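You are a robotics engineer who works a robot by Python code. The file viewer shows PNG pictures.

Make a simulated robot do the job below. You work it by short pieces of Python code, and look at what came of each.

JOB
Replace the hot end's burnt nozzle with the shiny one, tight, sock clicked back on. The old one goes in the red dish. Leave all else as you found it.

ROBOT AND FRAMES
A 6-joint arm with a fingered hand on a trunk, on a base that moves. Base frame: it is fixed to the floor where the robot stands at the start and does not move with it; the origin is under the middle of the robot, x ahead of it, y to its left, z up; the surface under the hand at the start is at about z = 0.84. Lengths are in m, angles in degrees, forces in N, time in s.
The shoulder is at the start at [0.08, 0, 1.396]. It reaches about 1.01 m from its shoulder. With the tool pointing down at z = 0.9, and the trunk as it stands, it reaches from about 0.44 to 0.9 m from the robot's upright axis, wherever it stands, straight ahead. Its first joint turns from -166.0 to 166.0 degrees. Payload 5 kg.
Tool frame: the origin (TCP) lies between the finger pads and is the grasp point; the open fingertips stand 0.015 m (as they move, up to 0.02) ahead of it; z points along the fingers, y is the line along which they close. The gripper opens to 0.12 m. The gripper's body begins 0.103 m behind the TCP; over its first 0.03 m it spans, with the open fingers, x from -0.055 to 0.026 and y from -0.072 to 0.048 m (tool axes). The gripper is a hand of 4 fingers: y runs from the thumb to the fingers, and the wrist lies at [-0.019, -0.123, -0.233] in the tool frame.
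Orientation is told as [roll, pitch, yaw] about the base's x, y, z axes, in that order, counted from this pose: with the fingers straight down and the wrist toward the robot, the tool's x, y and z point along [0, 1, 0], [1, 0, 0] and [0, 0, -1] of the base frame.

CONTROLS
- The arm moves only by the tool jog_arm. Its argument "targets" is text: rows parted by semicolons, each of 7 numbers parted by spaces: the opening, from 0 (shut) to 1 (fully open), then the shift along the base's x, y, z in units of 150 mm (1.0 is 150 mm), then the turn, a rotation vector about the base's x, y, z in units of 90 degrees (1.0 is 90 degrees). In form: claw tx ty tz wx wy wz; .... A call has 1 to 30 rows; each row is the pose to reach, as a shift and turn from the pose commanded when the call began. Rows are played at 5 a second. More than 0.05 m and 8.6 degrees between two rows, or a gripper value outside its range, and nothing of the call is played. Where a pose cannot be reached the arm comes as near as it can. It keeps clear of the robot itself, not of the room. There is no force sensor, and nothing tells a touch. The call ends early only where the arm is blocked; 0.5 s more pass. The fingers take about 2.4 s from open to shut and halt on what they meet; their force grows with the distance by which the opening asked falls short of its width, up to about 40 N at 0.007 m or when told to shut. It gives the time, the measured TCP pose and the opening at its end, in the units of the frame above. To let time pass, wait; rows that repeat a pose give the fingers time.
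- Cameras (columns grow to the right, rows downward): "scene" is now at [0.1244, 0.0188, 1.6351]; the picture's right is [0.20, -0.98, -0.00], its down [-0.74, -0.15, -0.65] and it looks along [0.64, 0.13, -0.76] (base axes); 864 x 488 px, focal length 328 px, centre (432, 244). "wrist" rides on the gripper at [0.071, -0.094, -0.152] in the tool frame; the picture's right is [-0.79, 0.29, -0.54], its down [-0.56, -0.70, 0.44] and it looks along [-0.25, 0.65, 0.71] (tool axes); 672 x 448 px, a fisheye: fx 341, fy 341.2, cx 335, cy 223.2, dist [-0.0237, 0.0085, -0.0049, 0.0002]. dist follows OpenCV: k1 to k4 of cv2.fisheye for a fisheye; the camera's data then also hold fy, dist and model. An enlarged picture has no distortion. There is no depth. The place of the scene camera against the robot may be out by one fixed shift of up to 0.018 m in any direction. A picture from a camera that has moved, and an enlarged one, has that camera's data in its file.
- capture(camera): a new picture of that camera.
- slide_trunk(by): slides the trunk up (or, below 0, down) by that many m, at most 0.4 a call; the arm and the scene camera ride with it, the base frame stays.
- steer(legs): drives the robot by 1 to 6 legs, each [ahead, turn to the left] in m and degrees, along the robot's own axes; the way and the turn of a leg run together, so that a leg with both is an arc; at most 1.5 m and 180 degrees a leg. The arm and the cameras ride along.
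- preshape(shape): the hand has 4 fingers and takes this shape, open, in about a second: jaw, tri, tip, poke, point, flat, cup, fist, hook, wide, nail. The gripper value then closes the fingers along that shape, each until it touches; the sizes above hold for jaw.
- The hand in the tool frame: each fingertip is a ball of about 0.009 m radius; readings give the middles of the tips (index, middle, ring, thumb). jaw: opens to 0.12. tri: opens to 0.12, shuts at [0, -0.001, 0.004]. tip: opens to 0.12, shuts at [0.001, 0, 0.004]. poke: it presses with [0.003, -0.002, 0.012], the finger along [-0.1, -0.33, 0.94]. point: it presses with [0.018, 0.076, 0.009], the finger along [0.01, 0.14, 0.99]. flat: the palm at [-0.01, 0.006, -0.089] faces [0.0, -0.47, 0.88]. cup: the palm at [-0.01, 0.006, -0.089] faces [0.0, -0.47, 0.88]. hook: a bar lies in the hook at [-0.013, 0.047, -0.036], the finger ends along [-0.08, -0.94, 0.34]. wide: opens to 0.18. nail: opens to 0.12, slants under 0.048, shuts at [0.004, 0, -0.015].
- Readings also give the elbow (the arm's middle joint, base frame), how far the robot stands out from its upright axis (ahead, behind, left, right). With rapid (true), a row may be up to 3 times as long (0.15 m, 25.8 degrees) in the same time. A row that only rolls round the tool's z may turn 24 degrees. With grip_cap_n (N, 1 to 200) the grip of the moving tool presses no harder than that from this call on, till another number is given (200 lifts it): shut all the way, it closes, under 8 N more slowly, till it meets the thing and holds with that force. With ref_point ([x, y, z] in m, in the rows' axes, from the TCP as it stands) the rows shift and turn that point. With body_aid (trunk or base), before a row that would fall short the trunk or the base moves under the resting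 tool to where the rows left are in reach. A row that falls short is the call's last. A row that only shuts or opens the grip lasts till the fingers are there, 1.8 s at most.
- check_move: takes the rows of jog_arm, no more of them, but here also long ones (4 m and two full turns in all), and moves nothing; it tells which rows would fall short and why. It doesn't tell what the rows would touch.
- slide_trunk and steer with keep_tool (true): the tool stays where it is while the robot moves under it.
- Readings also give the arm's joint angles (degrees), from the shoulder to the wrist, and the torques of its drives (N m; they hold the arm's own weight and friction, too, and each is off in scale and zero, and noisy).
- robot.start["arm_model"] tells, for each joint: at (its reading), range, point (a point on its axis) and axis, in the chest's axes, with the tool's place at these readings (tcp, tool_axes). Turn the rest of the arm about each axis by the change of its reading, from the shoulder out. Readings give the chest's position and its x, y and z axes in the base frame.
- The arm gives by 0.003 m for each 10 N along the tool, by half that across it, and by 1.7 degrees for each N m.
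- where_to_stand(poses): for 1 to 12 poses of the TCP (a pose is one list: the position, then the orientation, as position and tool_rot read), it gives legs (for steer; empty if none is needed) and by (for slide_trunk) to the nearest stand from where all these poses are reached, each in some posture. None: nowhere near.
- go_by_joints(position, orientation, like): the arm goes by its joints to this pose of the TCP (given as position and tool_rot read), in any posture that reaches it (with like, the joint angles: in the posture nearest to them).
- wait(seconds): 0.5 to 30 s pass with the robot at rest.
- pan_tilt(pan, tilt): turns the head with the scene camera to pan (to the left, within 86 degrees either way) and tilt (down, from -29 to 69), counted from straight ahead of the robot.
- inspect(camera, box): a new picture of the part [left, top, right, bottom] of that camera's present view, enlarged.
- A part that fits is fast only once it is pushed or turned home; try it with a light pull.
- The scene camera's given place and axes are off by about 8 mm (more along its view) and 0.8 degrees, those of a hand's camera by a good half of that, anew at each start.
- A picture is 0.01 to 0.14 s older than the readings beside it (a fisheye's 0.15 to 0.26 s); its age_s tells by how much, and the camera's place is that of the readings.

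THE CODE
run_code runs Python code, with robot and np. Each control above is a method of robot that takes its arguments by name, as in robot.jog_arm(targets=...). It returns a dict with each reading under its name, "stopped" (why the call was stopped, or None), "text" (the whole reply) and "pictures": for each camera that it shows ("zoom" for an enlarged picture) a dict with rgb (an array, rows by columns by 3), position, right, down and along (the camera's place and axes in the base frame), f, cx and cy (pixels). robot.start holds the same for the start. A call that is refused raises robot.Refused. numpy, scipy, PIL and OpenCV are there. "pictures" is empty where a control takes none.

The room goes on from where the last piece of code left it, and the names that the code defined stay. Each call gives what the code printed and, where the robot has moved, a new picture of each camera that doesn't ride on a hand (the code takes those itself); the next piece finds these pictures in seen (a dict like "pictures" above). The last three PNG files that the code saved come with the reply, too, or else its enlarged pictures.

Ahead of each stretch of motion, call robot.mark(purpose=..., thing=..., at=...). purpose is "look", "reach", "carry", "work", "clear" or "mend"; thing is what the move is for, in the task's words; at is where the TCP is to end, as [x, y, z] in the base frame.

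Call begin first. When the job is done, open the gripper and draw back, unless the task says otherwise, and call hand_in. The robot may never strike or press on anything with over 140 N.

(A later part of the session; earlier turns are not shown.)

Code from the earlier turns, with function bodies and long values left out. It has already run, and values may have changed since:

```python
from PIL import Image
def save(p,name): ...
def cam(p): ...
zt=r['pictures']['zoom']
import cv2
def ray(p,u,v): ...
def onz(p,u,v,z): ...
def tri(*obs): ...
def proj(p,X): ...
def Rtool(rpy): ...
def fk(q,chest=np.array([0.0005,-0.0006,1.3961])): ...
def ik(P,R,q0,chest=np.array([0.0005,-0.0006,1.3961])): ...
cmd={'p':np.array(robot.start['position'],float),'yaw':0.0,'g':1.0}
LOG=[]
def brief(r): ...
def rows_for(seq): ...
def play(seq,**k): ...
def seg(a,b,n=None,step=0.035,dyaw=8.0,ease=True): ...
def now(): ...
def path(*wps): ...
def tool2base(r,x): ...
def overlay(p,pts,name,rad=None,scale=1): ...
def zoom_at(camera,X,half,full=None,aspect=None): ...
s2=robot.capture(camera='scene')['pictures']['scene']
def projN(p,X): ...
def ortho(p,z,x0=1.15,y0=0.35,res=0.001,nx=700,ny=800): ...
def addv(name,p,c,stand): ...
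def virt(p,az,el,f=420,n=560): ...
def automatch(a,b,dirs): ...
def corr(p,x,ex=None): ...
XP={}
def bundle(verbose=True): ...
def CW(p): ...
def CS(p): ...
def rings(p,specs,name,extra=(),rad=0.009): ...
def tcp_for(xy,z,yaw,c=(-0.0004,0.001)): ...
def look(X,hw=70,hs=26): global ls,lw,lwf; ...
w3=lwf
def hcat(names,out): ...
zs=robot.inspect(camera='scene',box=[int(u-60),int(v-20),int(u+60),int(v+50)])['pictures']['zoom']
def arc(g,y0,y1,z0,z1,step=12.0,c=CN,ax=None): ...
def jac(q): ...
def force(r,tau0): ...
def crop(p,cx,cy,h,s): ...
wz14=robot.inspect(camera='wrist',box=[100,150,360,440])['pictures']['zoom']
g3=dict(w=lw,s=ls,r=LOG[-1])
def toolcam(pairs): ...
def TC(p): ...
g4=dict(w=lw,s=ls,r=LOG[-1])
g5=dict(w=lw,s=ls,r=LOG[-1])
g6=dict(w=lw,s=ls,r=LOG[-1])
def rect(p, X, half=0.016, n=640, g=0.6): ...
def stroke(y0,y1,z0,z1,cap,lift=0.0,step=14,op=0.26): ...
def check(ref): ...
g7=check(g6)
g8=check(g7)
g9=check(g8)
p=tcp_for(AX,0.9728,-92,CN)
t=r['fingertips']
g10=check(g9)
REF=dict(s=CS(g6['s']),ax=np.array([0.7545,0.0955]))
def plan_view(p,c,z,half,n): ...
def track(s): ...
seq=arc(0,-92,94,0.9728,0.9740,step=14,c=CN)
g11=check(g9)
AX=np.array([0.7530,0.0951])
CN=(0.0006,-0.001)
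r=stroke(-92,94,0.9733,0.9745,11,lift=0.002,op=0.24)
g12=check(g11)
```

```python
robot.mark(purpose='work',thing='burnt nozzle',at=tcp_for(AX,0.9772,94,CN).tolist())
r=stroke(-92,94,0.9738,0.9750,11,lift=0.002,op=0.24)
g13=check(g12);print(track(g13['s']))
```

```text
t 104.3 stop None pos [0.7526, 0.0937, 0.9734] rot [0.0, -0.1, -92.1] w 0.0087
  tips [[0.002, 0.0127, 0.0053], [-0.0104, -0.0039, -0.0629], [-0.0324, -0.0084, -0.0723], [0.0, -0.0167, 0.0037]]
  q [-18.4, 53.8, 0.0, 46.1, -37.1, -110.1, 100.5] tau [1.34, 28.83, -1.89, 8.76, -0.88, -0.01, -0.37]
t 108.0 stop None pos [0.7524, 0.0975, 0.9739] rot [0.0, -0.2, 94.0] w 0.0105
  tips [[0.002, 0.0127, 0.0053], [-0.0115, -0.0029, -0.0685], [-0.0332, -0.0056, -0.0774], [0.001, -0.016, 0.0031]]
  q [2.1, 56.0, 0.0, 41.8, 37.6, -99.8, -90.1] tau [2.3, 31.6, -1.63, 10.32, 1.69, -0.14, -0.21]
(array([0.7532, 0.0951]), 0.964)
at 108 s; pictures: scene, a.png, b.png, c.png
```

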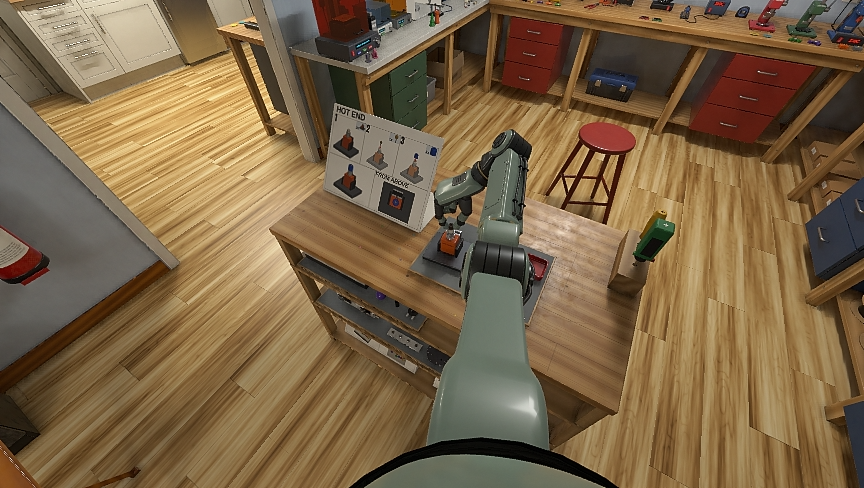

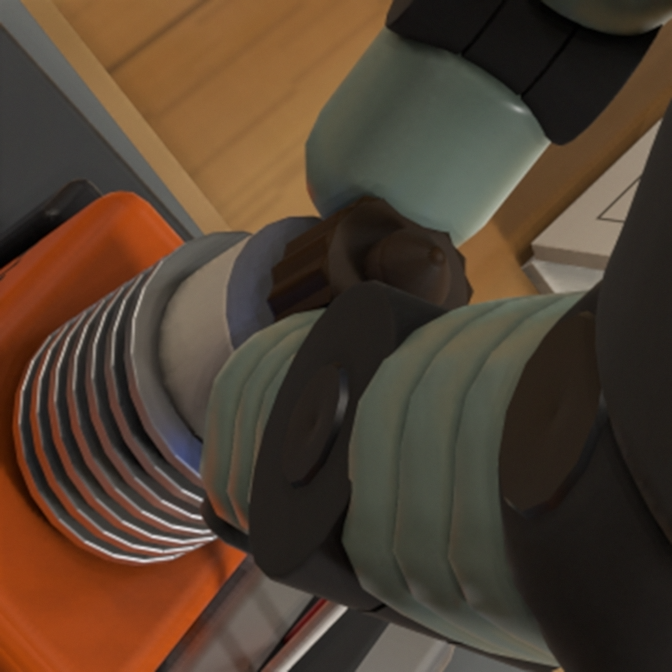

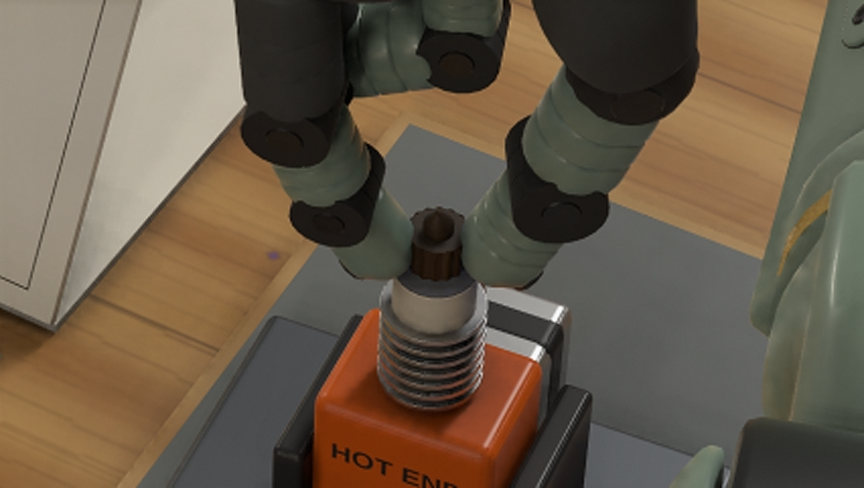

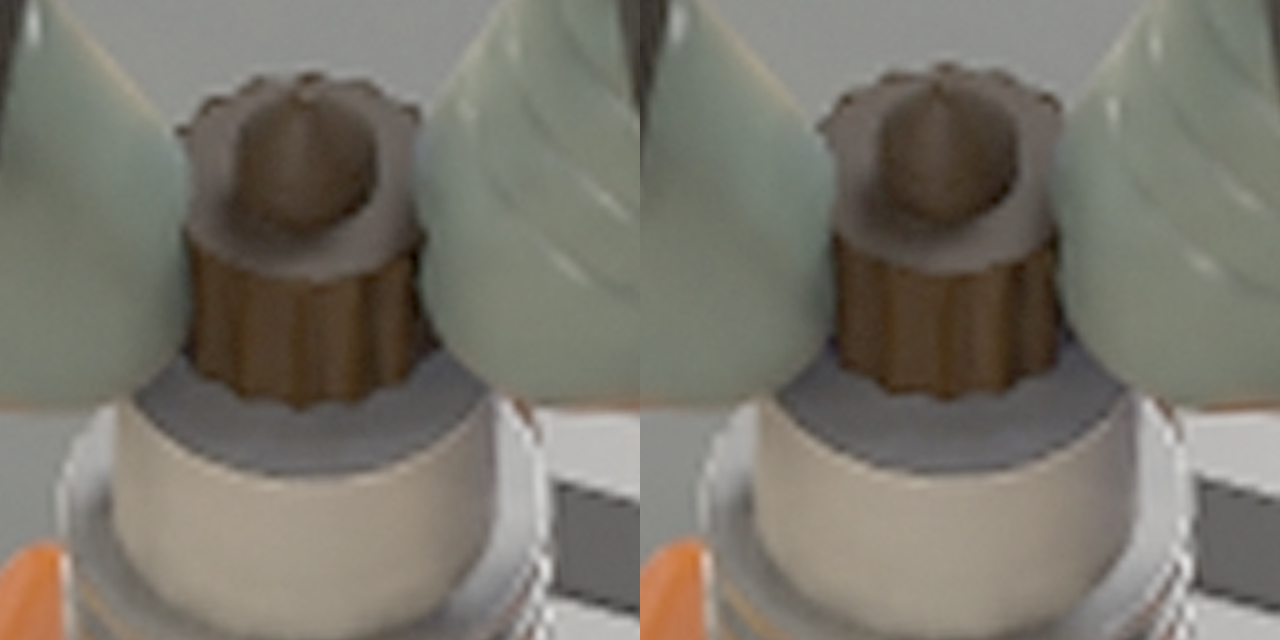

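```python
robot.mark(purpose='work',thing='burnt nozzle',at=tcp_for(AX,0.9776,94,CN).tolist())
r=stroke(-92,94,0.9744,0.9756,11,lift=0.002,op=0.24)
g14=check(g13);print(track(g14['s']))
```

```text
t 113.7 stop None pos [0.7523, 0.0942, 0.975] rot [-0.2, 0.1, -92.1] w 0.01
  tips [[0.002, 0.0127, 0.0053], [-0.0109, -0.0037, -0.0633], [-0.0327, -0.0078, -0.0723], [-0.0003, -0.0162, 0.0027]]
  q [-18.3, 53.8, 0.0, 46.3, -36.9, -110.2, 100.3] tau [0.27, 29.35, -1.64, 9.35, -0.64, 0.06, -0.34]
t 117.2 stop None pos [0.7533, 0.0975, 0.978] rot [-0.3, -0.2, 94.3] w 0.0099
  tips [[0.002, 0.0127, 0.0053], [-0.0101, -0.0031, -0.069], [-0.0328, -0.0064, -0.0785], [0.0008, -0.0158, 0.0031]]
  q [2.1, 56.1, 0.0, 42.0, 37.6, -100.1, -90.3] tau [1.31, 28.31, -1.97, 9.27, 1.29, -0.01, -0.37]
(array([0.7531, 0.0952]), 0.97)
at 117 s; pictures: scene, a.png, b.png, c.png
```

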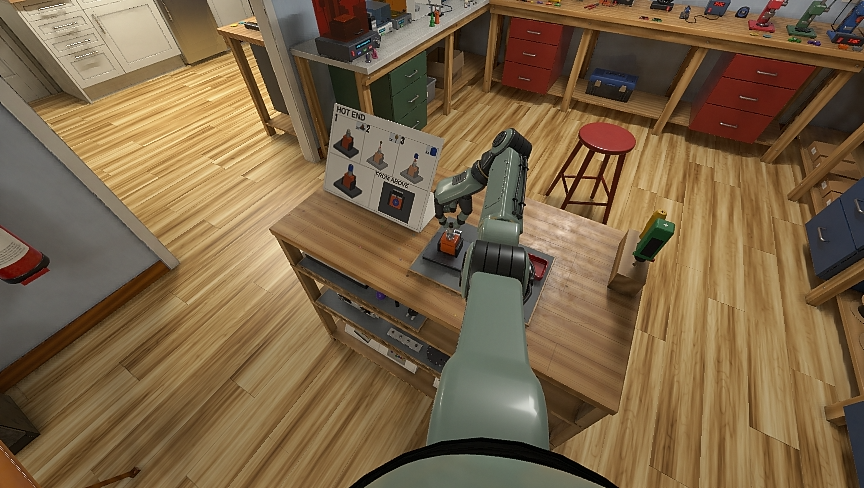

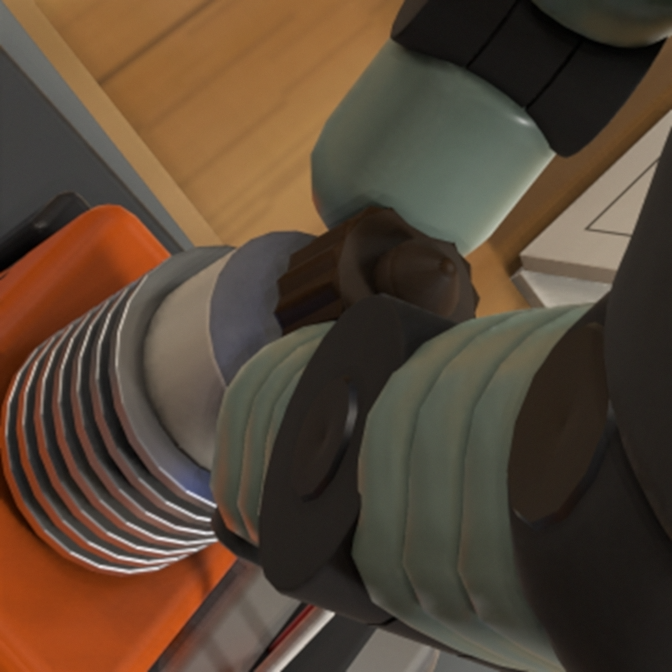

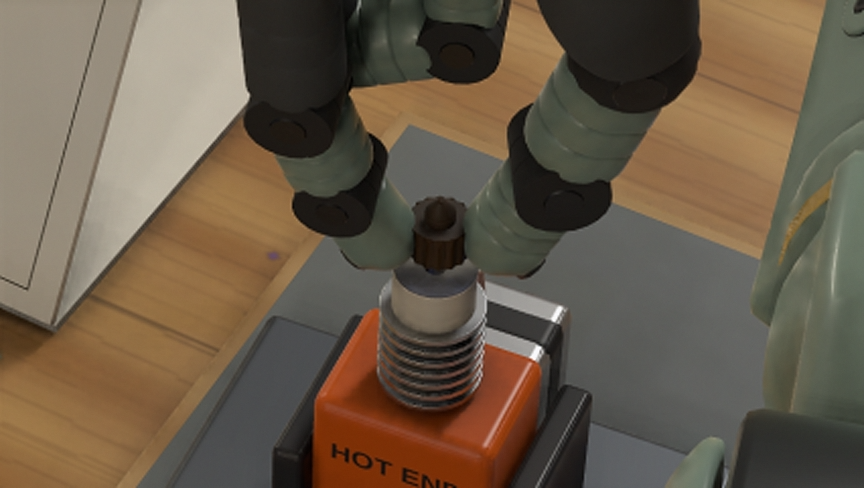

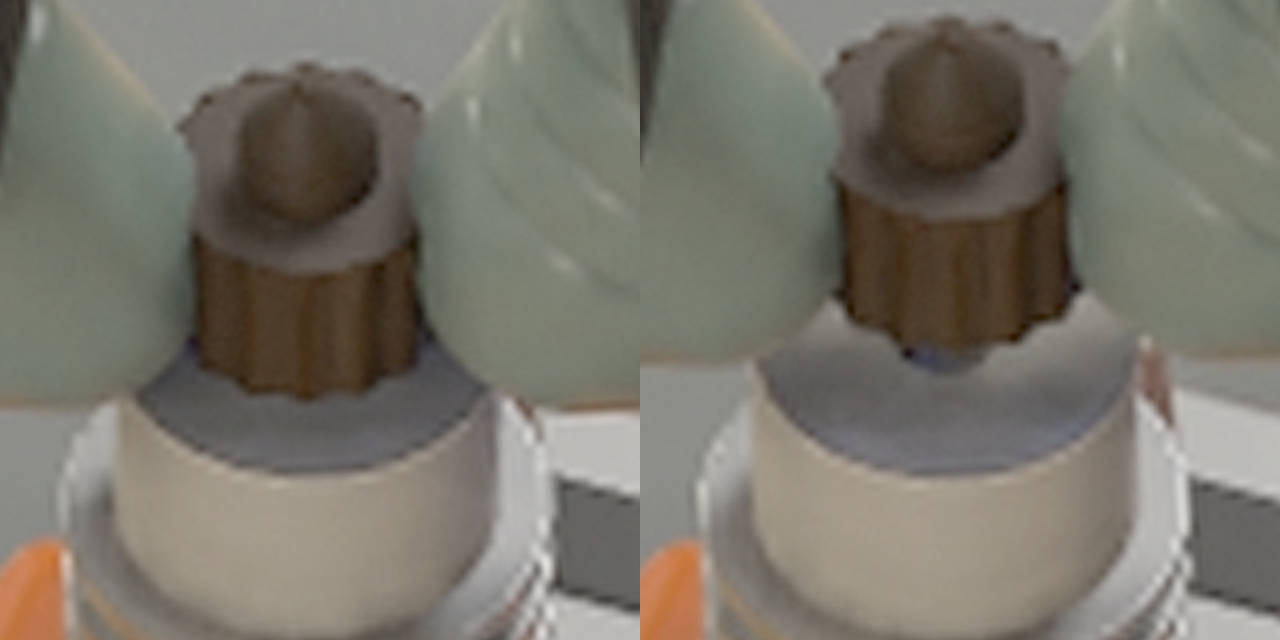

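```python
pOut=cmd['p'].copy();print(pOut)
robot.mark(purpose='carry',thing='burnt nozzle',at=[0.758,-0.153,0.89])
r=play(path((0,pOut+[0,0,0.012],94,dict(n=3)),(0,pOut+[0,0,0.028],94,dict(n=2))),grip_cap_n=9)
look(np.array([*AX,0.98]),hw=60,hs=22);g15=dict(w=lw,s=ls,r=LOG[-1],wf=lwf)
Xc=[*AX,0.982]
Image.fromarray(np.hstack([rect(CS(ls),Xc,0.026,780),rect(CW(lw),Xc,0.026,780)])).save('c.png')
```

```text
[0.7535 0.0961 0.9776]
t 118.7 stop None pos [0.7532, 0.0944, 1.005] rot [-0.3, -0.1, 94.1] w 0.0101
  tips [[0.002, 0.0127, 0.0053], [-0.0101, -0.0031, -0.069], [-0.0329, -0.006, -0.0784], [0.0005, -0.0169, 0.0024]]
  q [2.1, 56.4, 0.0, 46.0, 38.1, -103.4, -87.5] tau [1.42, 29.43, -1.72, 8.66, 1.52, 0.12, -0.37]
at 119 s; pictures: scene, a.png, b.png, c.png
```

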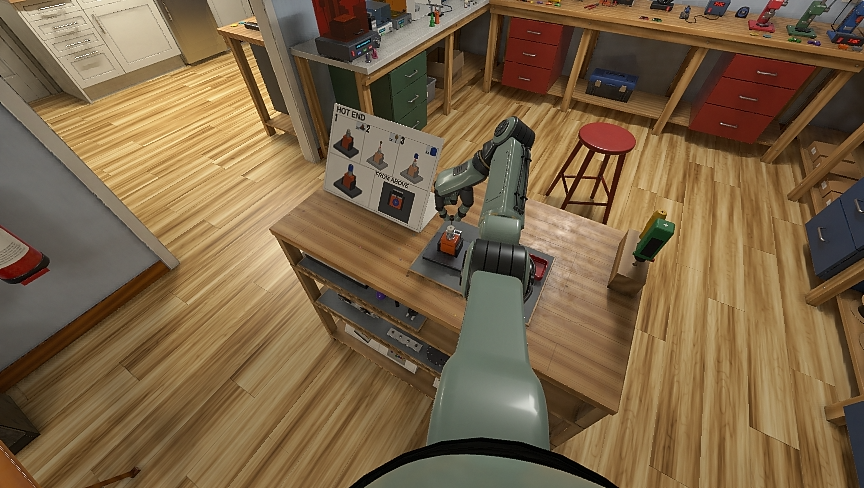

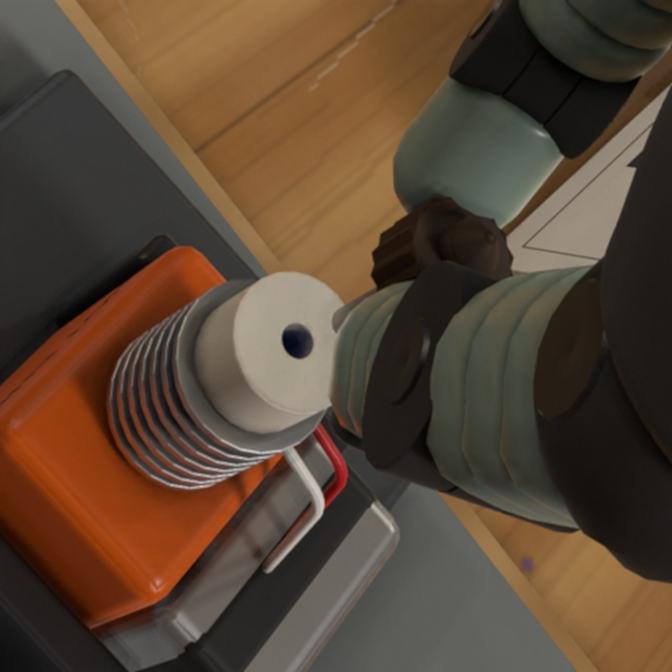

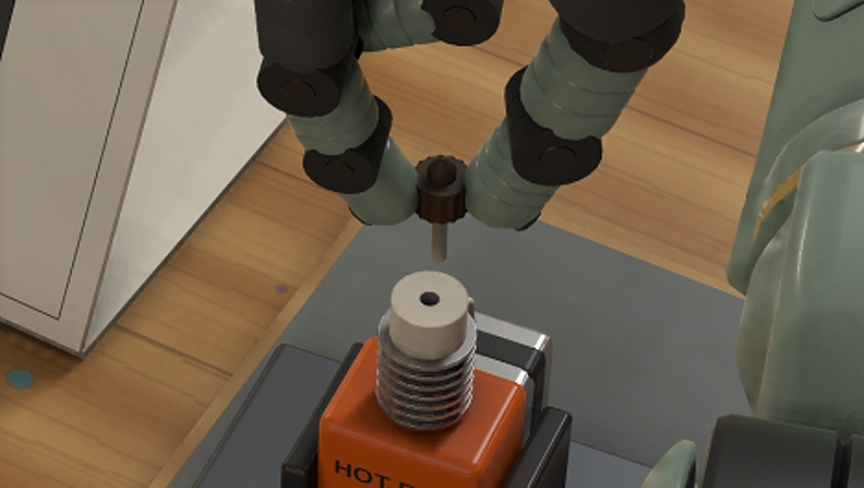

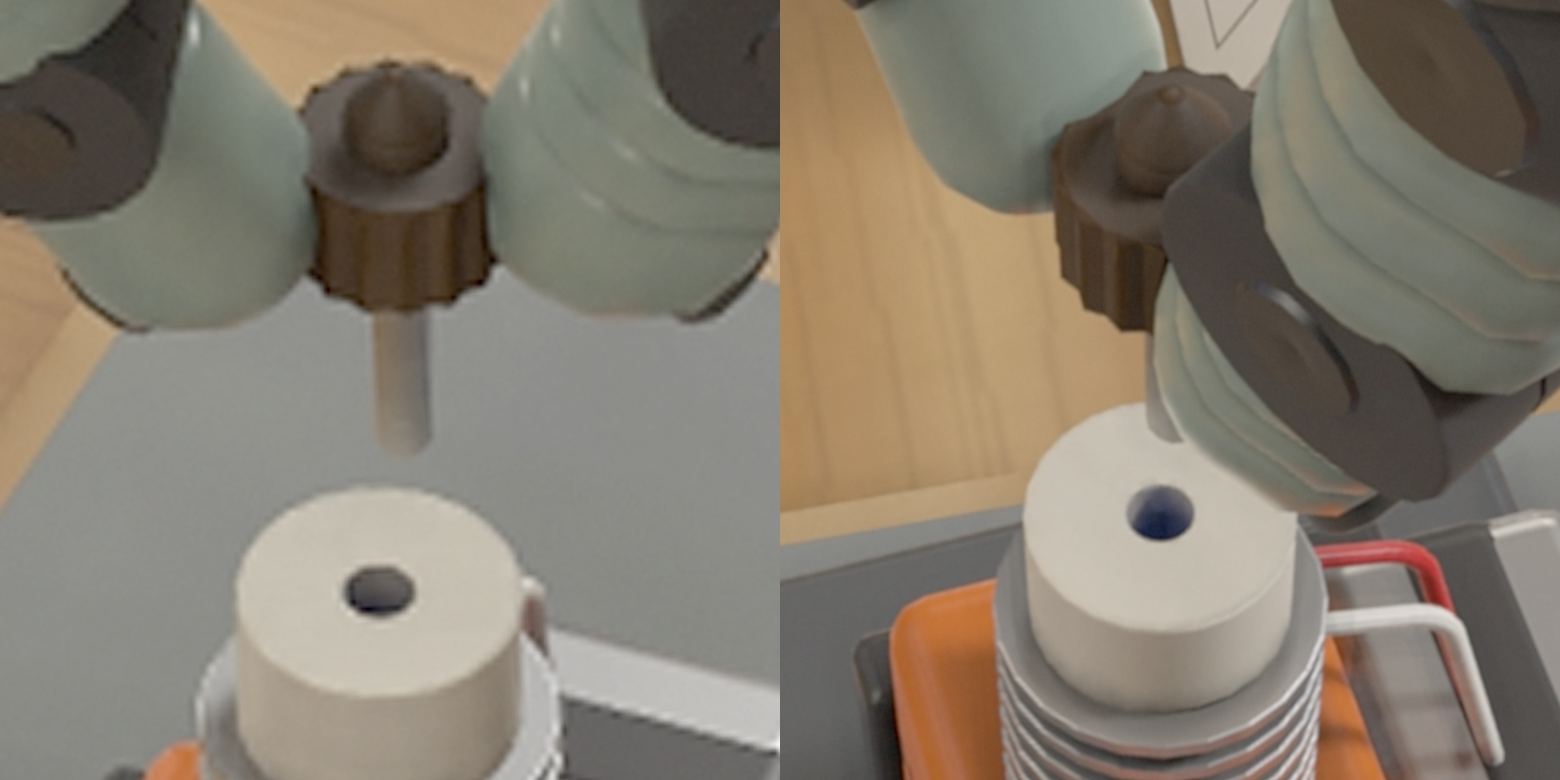

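```python
print('hole',tri((CW(g15['w']),297.5,341),(CS(g15['s']),429.5,299)))
print('green',tri((CS(zt),525,133),(CW(w3),622,137)),'yellow',tri((CS(zt),510,74),(CW(w3),572,98)))
cs=[tri((CS(zs),*a),(CW(wz14),*b)) for a,b in (((592,167),(543,62)),((785,242),(600,17)),((738,355),(650,68)),((534,270),(596,119)))]
print(cs);DC=np.mean([c[0] for c in cs],0);print(DC)
for P,y in (([DC[0],DC[1],0.885],72),([0.668,-0.028,0.879],90),([0.668,-0.028,0.92],90),([0.70,0.02,1.0],90),([0.668,-0.028,1.0],90)):
    q,e=ik(np.array(P),Rtool([0,0,y]),LOG[-1]['joint angles']);print(P,y,q.round(0),round(e,4),np.round(fk(q)[2][3],3),np.round(fk(q)[2][5],3))
```

```text
hole (array([0.7529, 0.0964, 0.9634]), [0.0011, 0.0011])
green (array([ 0.7629, -0.4117,  1.0647]), [0.0005, 0.0005]) yellow (array([ 0.8473, -0.4397,  1.0329]), [0.0014, 0.0014])
[(array([ 0.7923, -0.1119,  0.8585]), [0.0053, 0.0053]), (array([ 0.7659, -0.1934,  0.8624]), [0.0025, 0.0025]), (array([ 0.7043, -0.1739,  0.8636]), [0.0009, 0.0009]), (array([ 0.7333, -0.0907,  0.8587]), [0.0033, 0.0033])]
[ 0.7489 -0.1425  0.8608]
[np.float64(0.7489211950113108), np.float64(-0.14248867282632946), 0.885] 72 [  22.   63.    0.   12.   37.  -80. -103.] 0.0116 [ 0.432 -0.144  1.245] [ 0.727 -0.264  1.119]
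[0.668, -0.028, 0.879] 90 [  14.   38.    0.   60.   37. -105.  -96.] 0.0 [ 0.356 -0.069  1.102] [ 0.687 -0.151  1.112]
[0.668, -0.028, 0.92] 90 [  14.   39.    0.   66.   38. -110.  -92.] 0.0 [ 0.359 -0.07   1.105] [ 0.687 -0.151  1.153]
[0.7, 0.02, 1.0] 90 [   9.   46.    0.   67.   40. -113.  -83.] 0.0 [ 0.395 -0.051  1.139] [ 0.719 -0.103  1.233]
[0.668, -0.028, 1.0] 90 [  15.   39.    0.   78.   44. -115.  -83.] 0.1026 [ 0.359 -0.075  1.107] [ 0.669 -0.158  1.227]
at 119 s; pictures: none, as the robot has not moved
```

```python
print([onz(CS(zs),*a,0.867) for a in ((586,163),(790,238),(744,362),(529,272))])
D=np.mean([onz(CS(zs),*a,0.867) for a in ((586,163),(790,238),(744,362),(529,272))],0);print(D)
seq=path((0,[0.753,0.075,1.008],90,dict(n=1)),(0,[0.751,0.0,0.995],76,dict(n=2)),(0,[0.749,-0.075,0.965],62,dict(n=2)),(0,[D[0],D[1]+0.012,0.925],52,dict(n=2)),(0,[D[0],D[1],0.90],50,dict(n=1)),(0,[D[0],D[1],0.885],50,dict(n=2)))
print(robot.check_move(targets=rows_for(seq))['text'])
robot.mark(purpose='carry',thing='burnt nozzle',at=[D[0],D[1],0.885])
r=play(seq)
look(cmd['p']-[0,0,0.015],hw=100,hs=28)
```

```text
[array([ 0.792 , -0.1117,  0.867 ]), array([ 0.7673, -0.1961,  0.867 ]), array([ 0.6995, -0.176 ,  0.867 ]), array([ 0.7282, -0.0901,  0.867 ])]
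[ 0.7468 -0.1435  0.867 ]
every row is in reach
fingertips at the last pose, as now bent (base frame): [[0.753, -0.133, 0.88], [0.753, -0.153, 0.954], [0.769, -0.168, 0.963], [0.736, -0.156, 0.882]]
t 121.2 stop None pos [0.746, -0.1448, 0.8854] rot [-0.1, -0.1, 50.1] w 0.0086
  tips [[0.0033, 0.0124, 0.0059], [-0.0109, -0.0031, -0.0704], [-0.0329, -0.006, -0.0784], [0.0002, -0.0165, 0.0023]]
  q [22.6, 44.0, 0.0, 50.6, 35.4, -83.2, -73.4] tau [1.38, 26.93, -1.25, 9.71, 1.55, 0.59, -0.39]
at 121 s; pictures: scene, a.png, b.png
```

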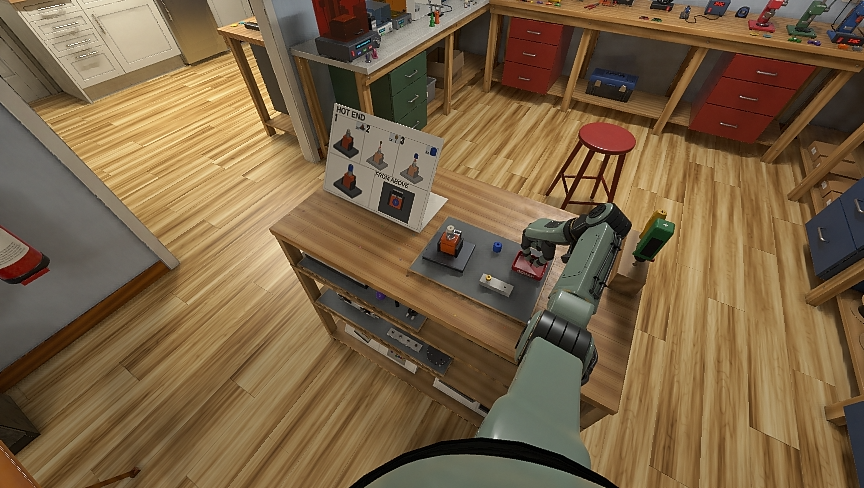

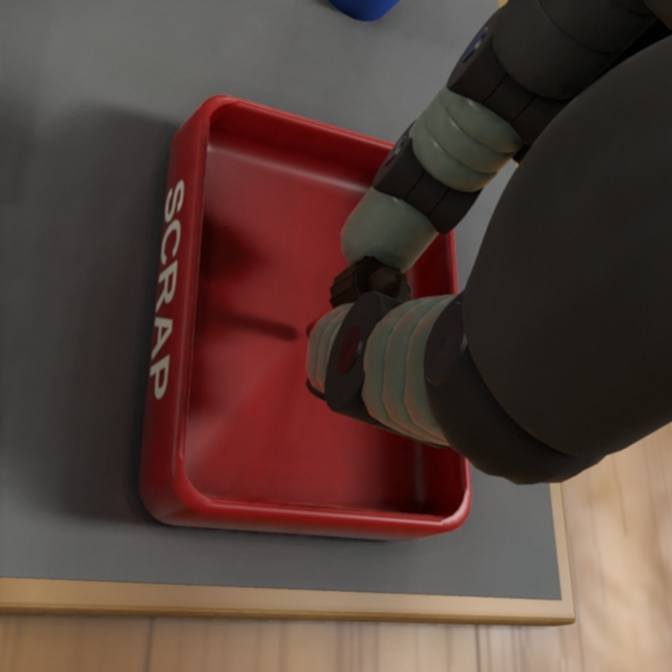

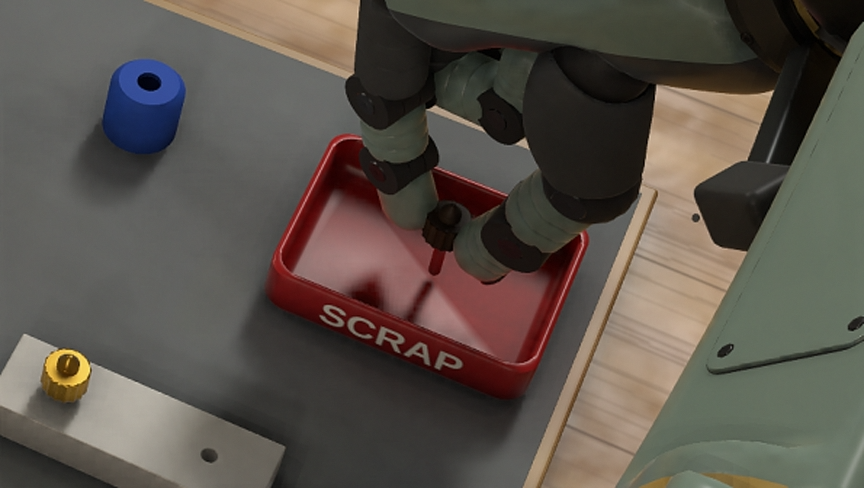

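```python
NN=np.array([0.6680,-0.0285])
robot.mark(purpose='clear',thing='burnt nozzle',at=[D[0],D[1],0.905])
p=cmd['p'].copy()
r=play([(0.0,p-[0,0,0.0015],50),(0.26,p-[0,0,0.0015],50),(0.26,p+[0,0,0.008],50),(0.26,p+[0,0.002,0.022],51)])
robot.mark(purpose='reach',thing='shiny nozzle',at=[*NN,0.8785])
seq=path((0.26,[0.725,-0.11,0.925],59,dict(n=1)),(0.26,[0.675,-0.04,0.92],76,dict(n=2)),(0.26,tcp_for(NN,0.908,82,CN),82,dict(n=1)),(0.26,tcp_for(NN,0.897,82,CN),82,dict(n=1)))
r=play(seq)
look(np.array([*NN,0.88]),hw=55,hs=22);g16=dict(w=lw,s=ls,r=LOG[-1],wf=lwf)
u,v=proj(CS(s2),[D[0],D[1],0.86]); zs2=robot.inspect(camera='scene',box=[int(u-50),int(v-28),int(u+50),int(v+28)])['pictures']['zoom'];save(zs2,'c.png')
```

```text
t 123.4 stop None pos [0.7479, -0.1423, 0.9066] rot [0.0, 0.3, 50.9] w 0.0325
  tips [[0.0006, 0.0247, 0.0046], [-0.0116, -0.0042, -0.0561], [-0.0328, -0.0075, -0.0658], [-0.0001, -0.0256, 0.0031]]
  q [22.3, 44.5, 0.0, 53.5, 35.0, -86.6, -71.8] tau [1.49, 26.19, -1.54, 9.96, 1.49, 0.46, -0.36]
t 124.9 stop None pos [0.6679, -0.027, 0.8971] rot [0.0, 0.1, 82.1] w 0.0324
  tips [[0.0006, 0.0247, 0.0046], [-0.0116, -0.0042, -0.0561], [-0.0328, -0.0075, -0.0658], [-0.0001, -0.0256, 0.0031]]
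  q [14.5, 36.0, 0.0, 67.5, 38.1, -104.6, -86.9] tau [0.92, 23.79, -1.15, 9.23, 1.45, 0.21, -0.34]
at 125 s; pictures: scene, a.png, b.png, c.png
```

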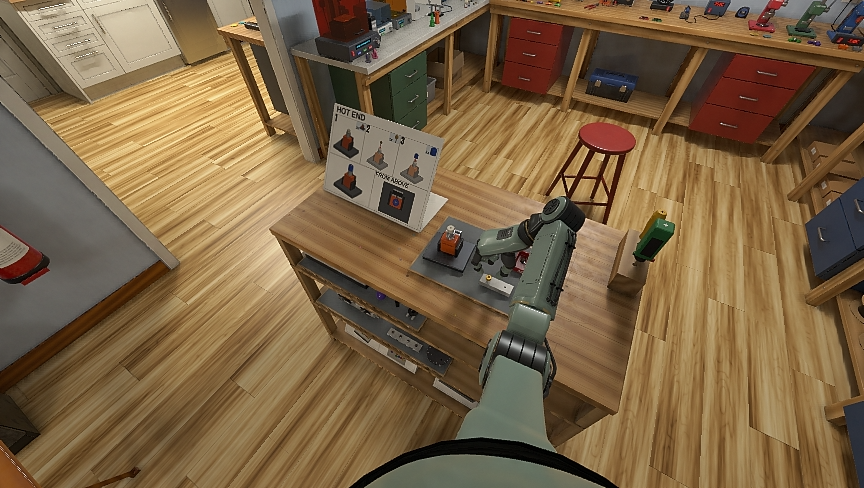

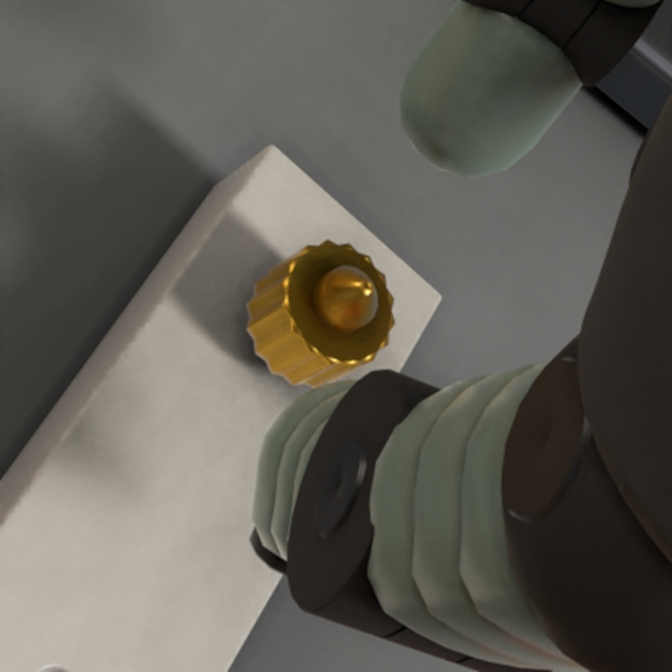

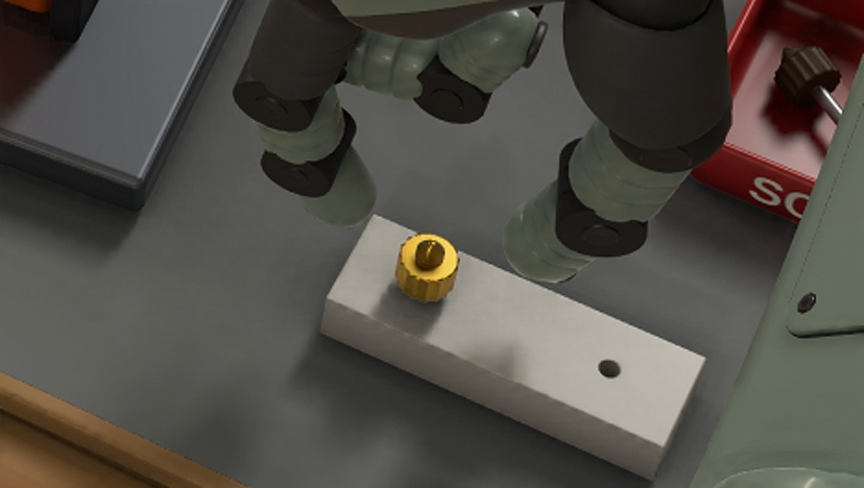

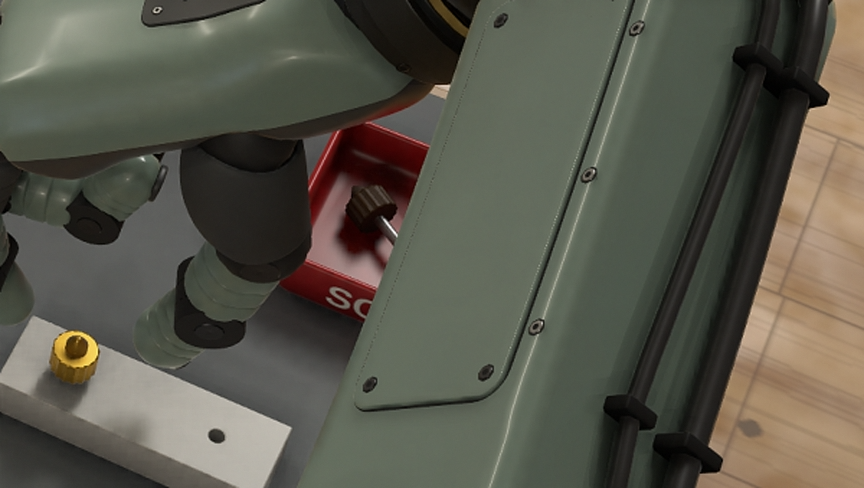

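```python
W,S_=CW(g16['w']),CS(g16['s'])
h=tri((W,340,303),(S_,429,257));print('head',h,'tip',tri((W,367,291),(S_,432,244)))
print('hFL',tri((W,441,297),(S_,375,214)),XP['hFL'],'hNL',tri((W,272,145),(S_,327,299)),XP['hNL'])
x,y,z=h[0];rl=LOG[-1];tp=[tool2base(rl,rl['fingertips'][i]) for i in (0,3)]
sp=[(x,y,z,0.0076),(x,y,z-0.009,0.0076)]
rings(W,sp,'t1.png',tp);rings(S_,sp,'t2.png',tp);hcat(['t1.png','t2.png'],'a.png')
for zt_ in (0.017,0.018,0.019): print(onz(TC(g16['w']),340,303,zt_))
print(cmd)
```

```text
head (array([ 0.6663, -0.0271,  0.881 ]), [0.0002, 0.0002]) tip (array([ 0.6667, -0.0271,  0.8861]), [0.0003, 0.0003])
hFL (array([ 0.6859, -0.0133,  0.8685]), [0.0001, 0.0001]) [ 0.6878 -0.0144  0.8646] hNL (array([ 0.6584, -0.004 ,  0.8677]), [0.0004, 0.0004]) [ 0.6599 -0.005   0.8642]
[ 0.0026 -0.0002  0.017 ]
[0.0022 0.0004 0.018 ]
[0.0018 0.0011 0.019 ]
{'p': array([ 0.6687, -0.0276,  0.897 ]), 'yaw': 82.0, 'g': 0.26}
at 125 s; pictures: a.png
```

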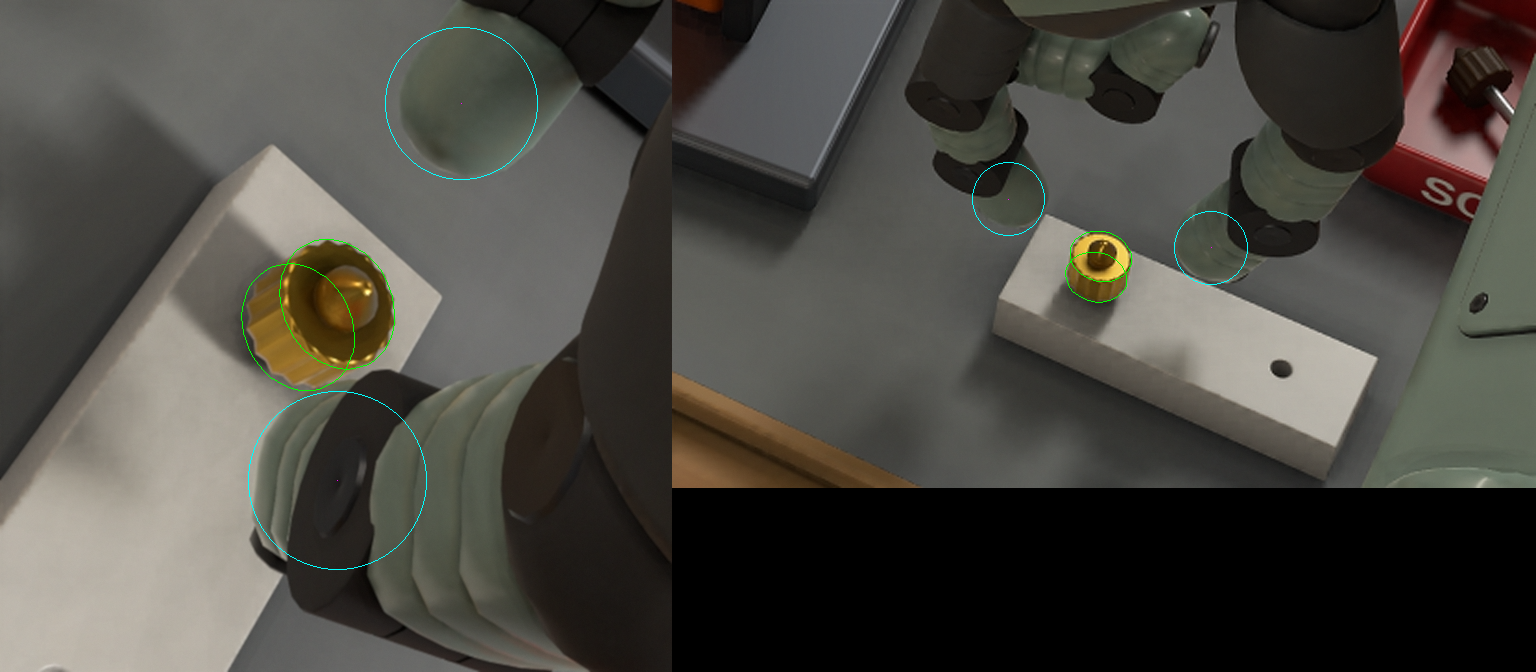

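```python
P=np.array([0.6680,-0.0254,0.8782])
robot.mark(purpose='reach',thing='shiny nozzle',at=P.tolist())
r=play(path((0.23,P+[0,0,0.006],82,dict(n=2)),(0.2,P,82,dict(n=2)),(0.0,P,82,dict(n=1))),grip_cap_n=9)
look(np.array([*NN,0.875]),hw=45,hs=20);g17=dict(w=lw,s=ls,r=LOG[-1],wf=lwf)
Xc=[*NN,0.872]
Image.fromarray(np.hstack([rect(CS(ls),Xc,0.02,700,0.8),rect(CW(lw),Xc,0.02,700,0.8)])).save('c.png')
```

```text
t 127.1 stop None pos [0.6691, -0.0246, 0.8792] rot [-0.1, -0.1, 81.7] w 0.0214
  tips [[0.0022, 0.017, 0.0032], [-0.011, -0.0041, -0.0661], [-0.0326, -0.0065, -0.0738], [0.0014, -0.0171, 0.0026]]
  q [14.2, 35.4, 0.0, 65.4, 37.9, -102.2, -88.3] tau [1.79, 21.18, -1.46, 7.98, 0.98, -0.16, -0.41]
at 127 s; pictures: scene, a.png, b.png, c.png
```

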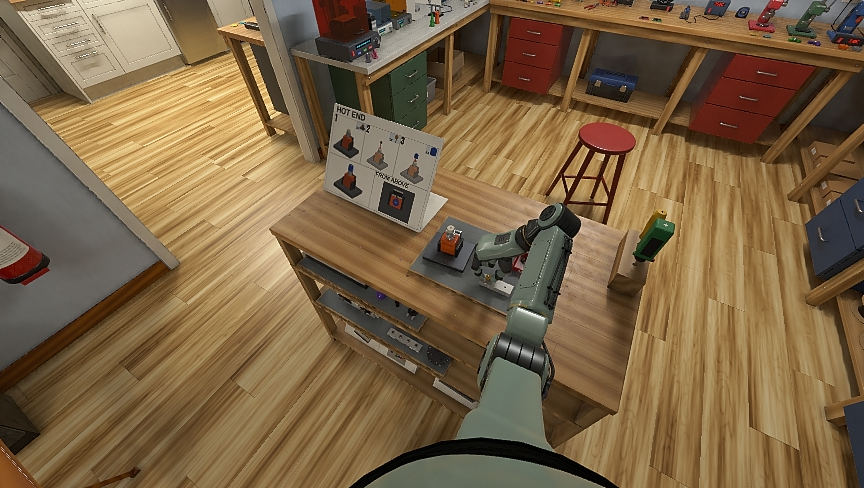

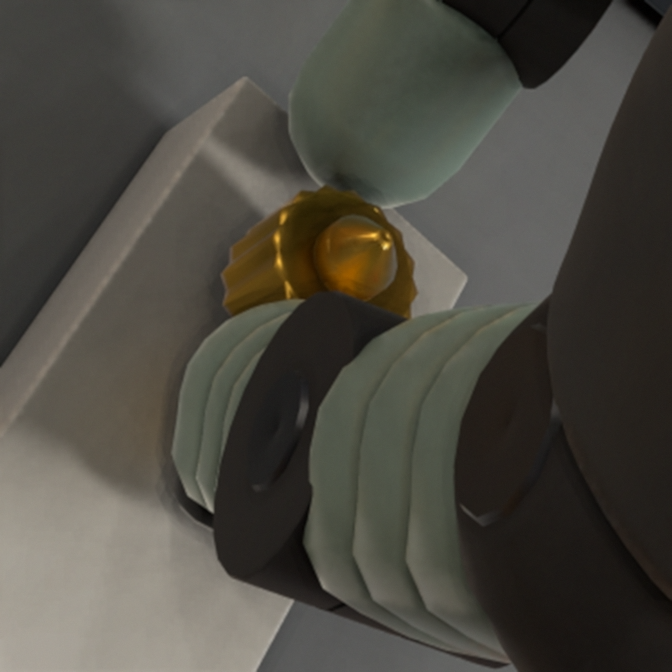

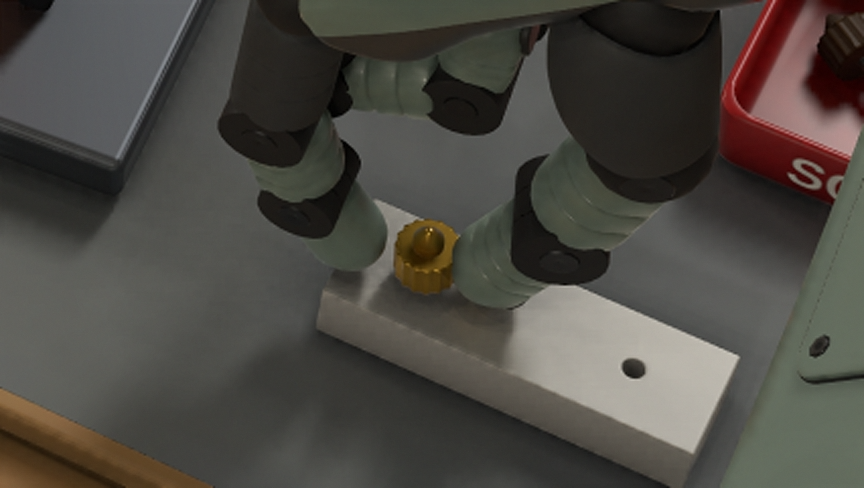

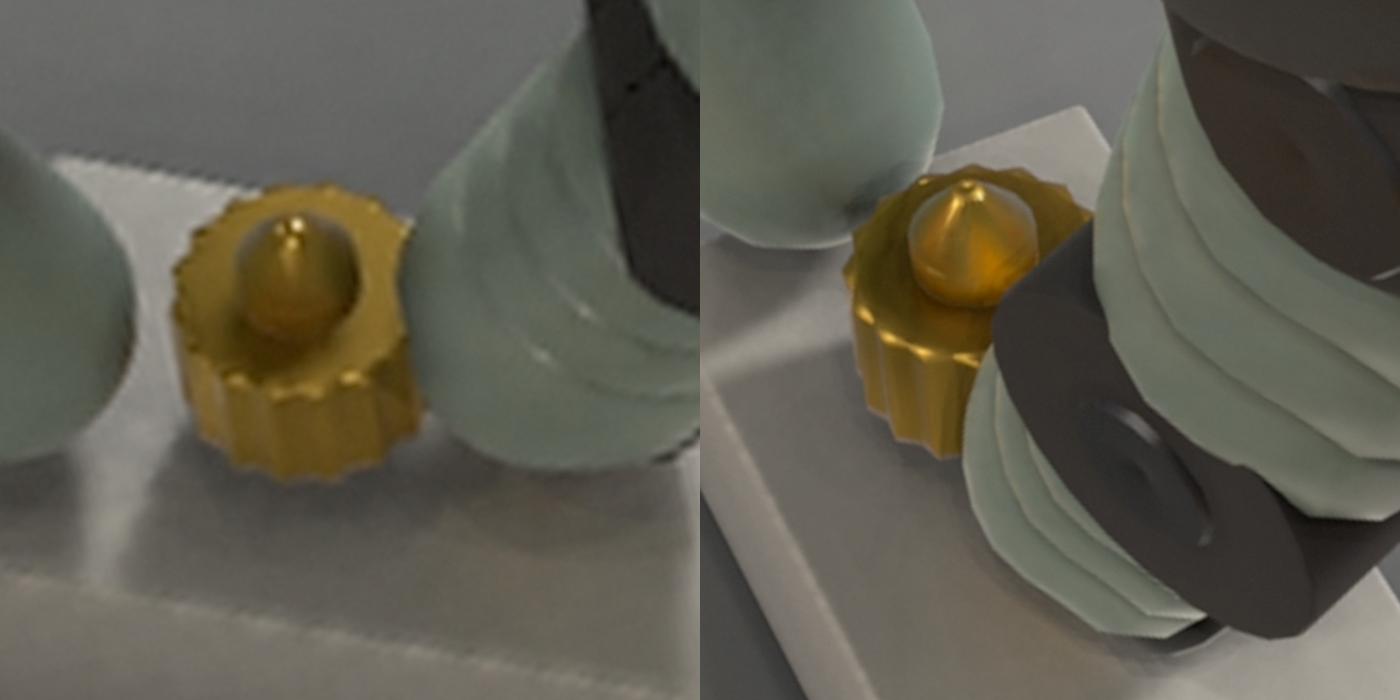

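```python
print([onz(TC(g17['w']),384,239,z_) for z_ in (-0.004,-0.005,-0.006)])
P=np.array([0.6683,-0.0259,0.8803])
robot.mark(purpose='mend',thing='shiny nozzle',at=P.tolist())
r=play([(0.22,cmd['p'].copy(),82),(0.22,P,82),(0.0,P,82)],grip_cap_n=9)
look(np.array([*NN,0.875]),hw=45,hs=20);g17=dict(w=lw,s=ls,r=LOG[-1],wf=lwf)
Image.fromarray(np.hstack([rect(CS(ls),Xc,0.02,700,0.8),rect(CW(lw),Xc,0.02,700,0.8)])).save('c.png')
```

```text
[array([ 0.0015, -0.0004, -0.004 ]), array([ 0.002 , -0.0011, -0.005 ]), array([ 0.0024, -0.0017, -0.006 ])]
t 129.0 stop None pos [0.6669, -0.0273, 0.8807] rot [0.0, 0.2, 82.0] w 0.01
  tips [[0.0024, 0.017, 0.0054], [-0.0109, -0.0038, -0.0558], [-0.0332, -0.0074, -0.0655], [-0.0006, -0.0161, 0.0039]]
  q [14.3, 35.5, 0.0, 65.6, 37.6, -102.5, -88.2] tau [1.14, 22.27, -2.18, 8.27, 1.1, 0.28, -0.43]
at 129 s; pictures: scene, a.png, b.png, c.png
```

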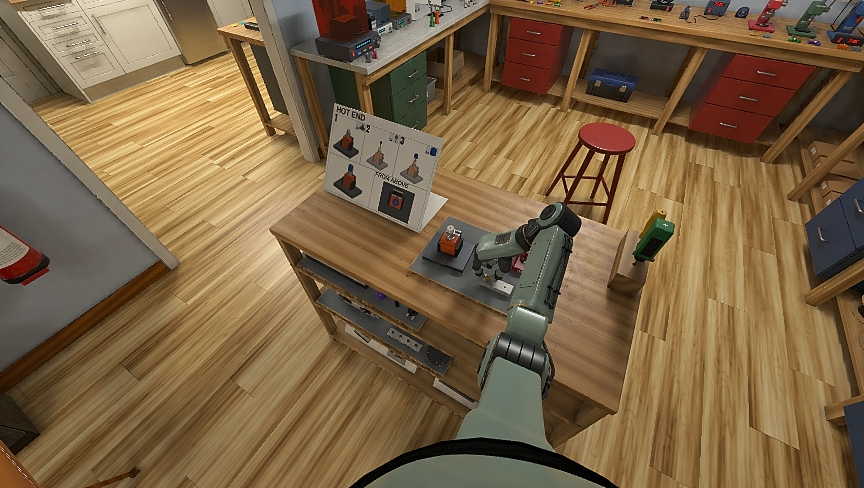

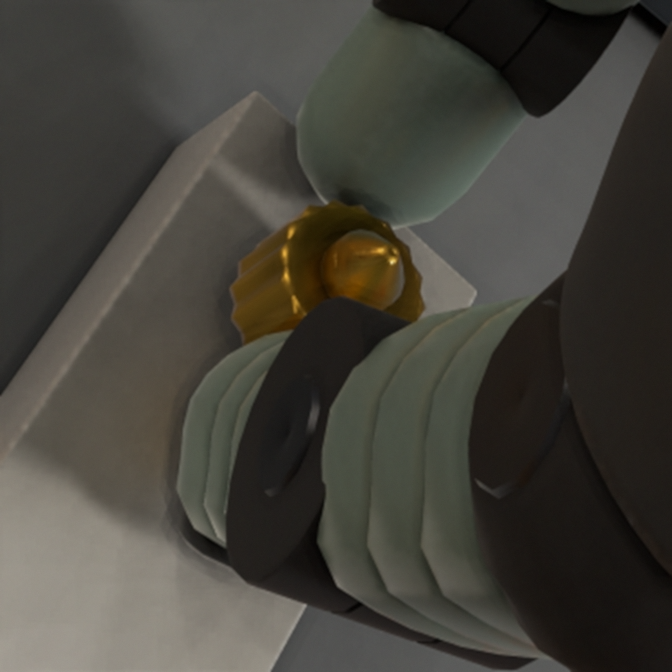

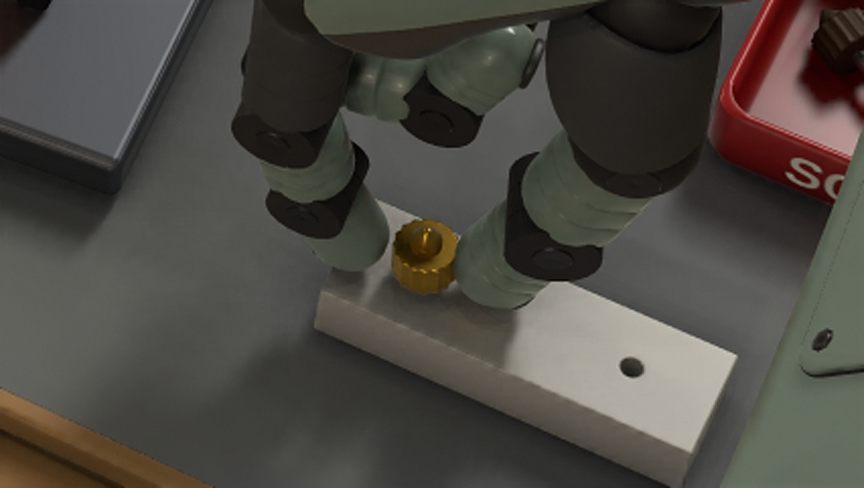

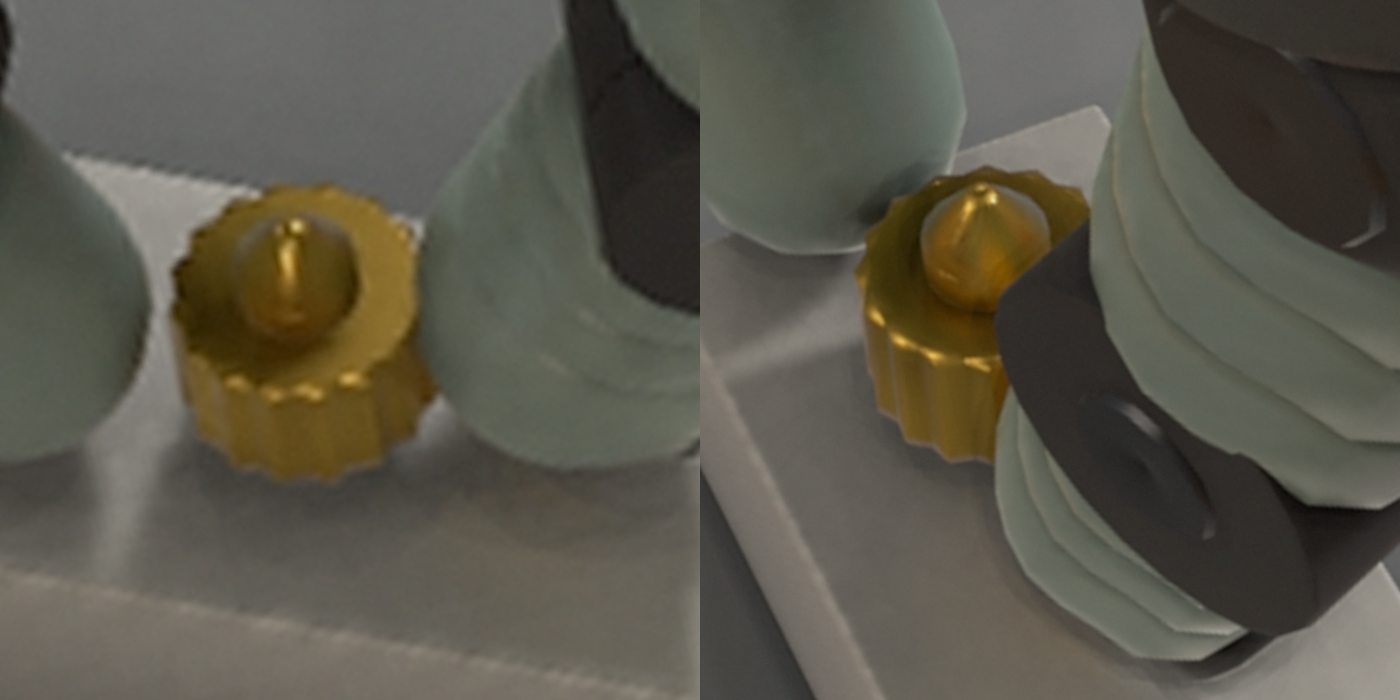

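```python
P=np.array([0.6683,-0.0264,0.8818])
r=play([(0.0,P,82),(0.0,P,82)],grip_cap_n=9)
look(np.array([*NN,0.875]),hw=45,hs=20);g17=dict(w=lw,s=ls,r=LOG[-1],wf=lwf)
Image.fromarray(np.hstack([rect(CS(ls),Xc,0.02,700,0.8),rect(CW(lw),Xc,0.02,700,0.8)])).save('c.png')
```

```text
t 129.9 stop None pos [0.6669, -0.027, 0.8808] rot [0.0, -0.1, 82.0] w 0.0077
  tips [[0.0012, 0.0164, 0.0064], [-0.0109, -0.0052, -0.066], [-0.0336, -0.007, -0.0745], [0.0002, -0.0145, 0.0043]]
  q [14.4, 35.5, 0.0, 65.5, 37.9, -102.6, -88.2] tau [1.58, 23.52, -1.6, 9.48, 0.99, 0.41, -0.46]
at 130 s; pictures: scene, a.png, b.png, c.png
```

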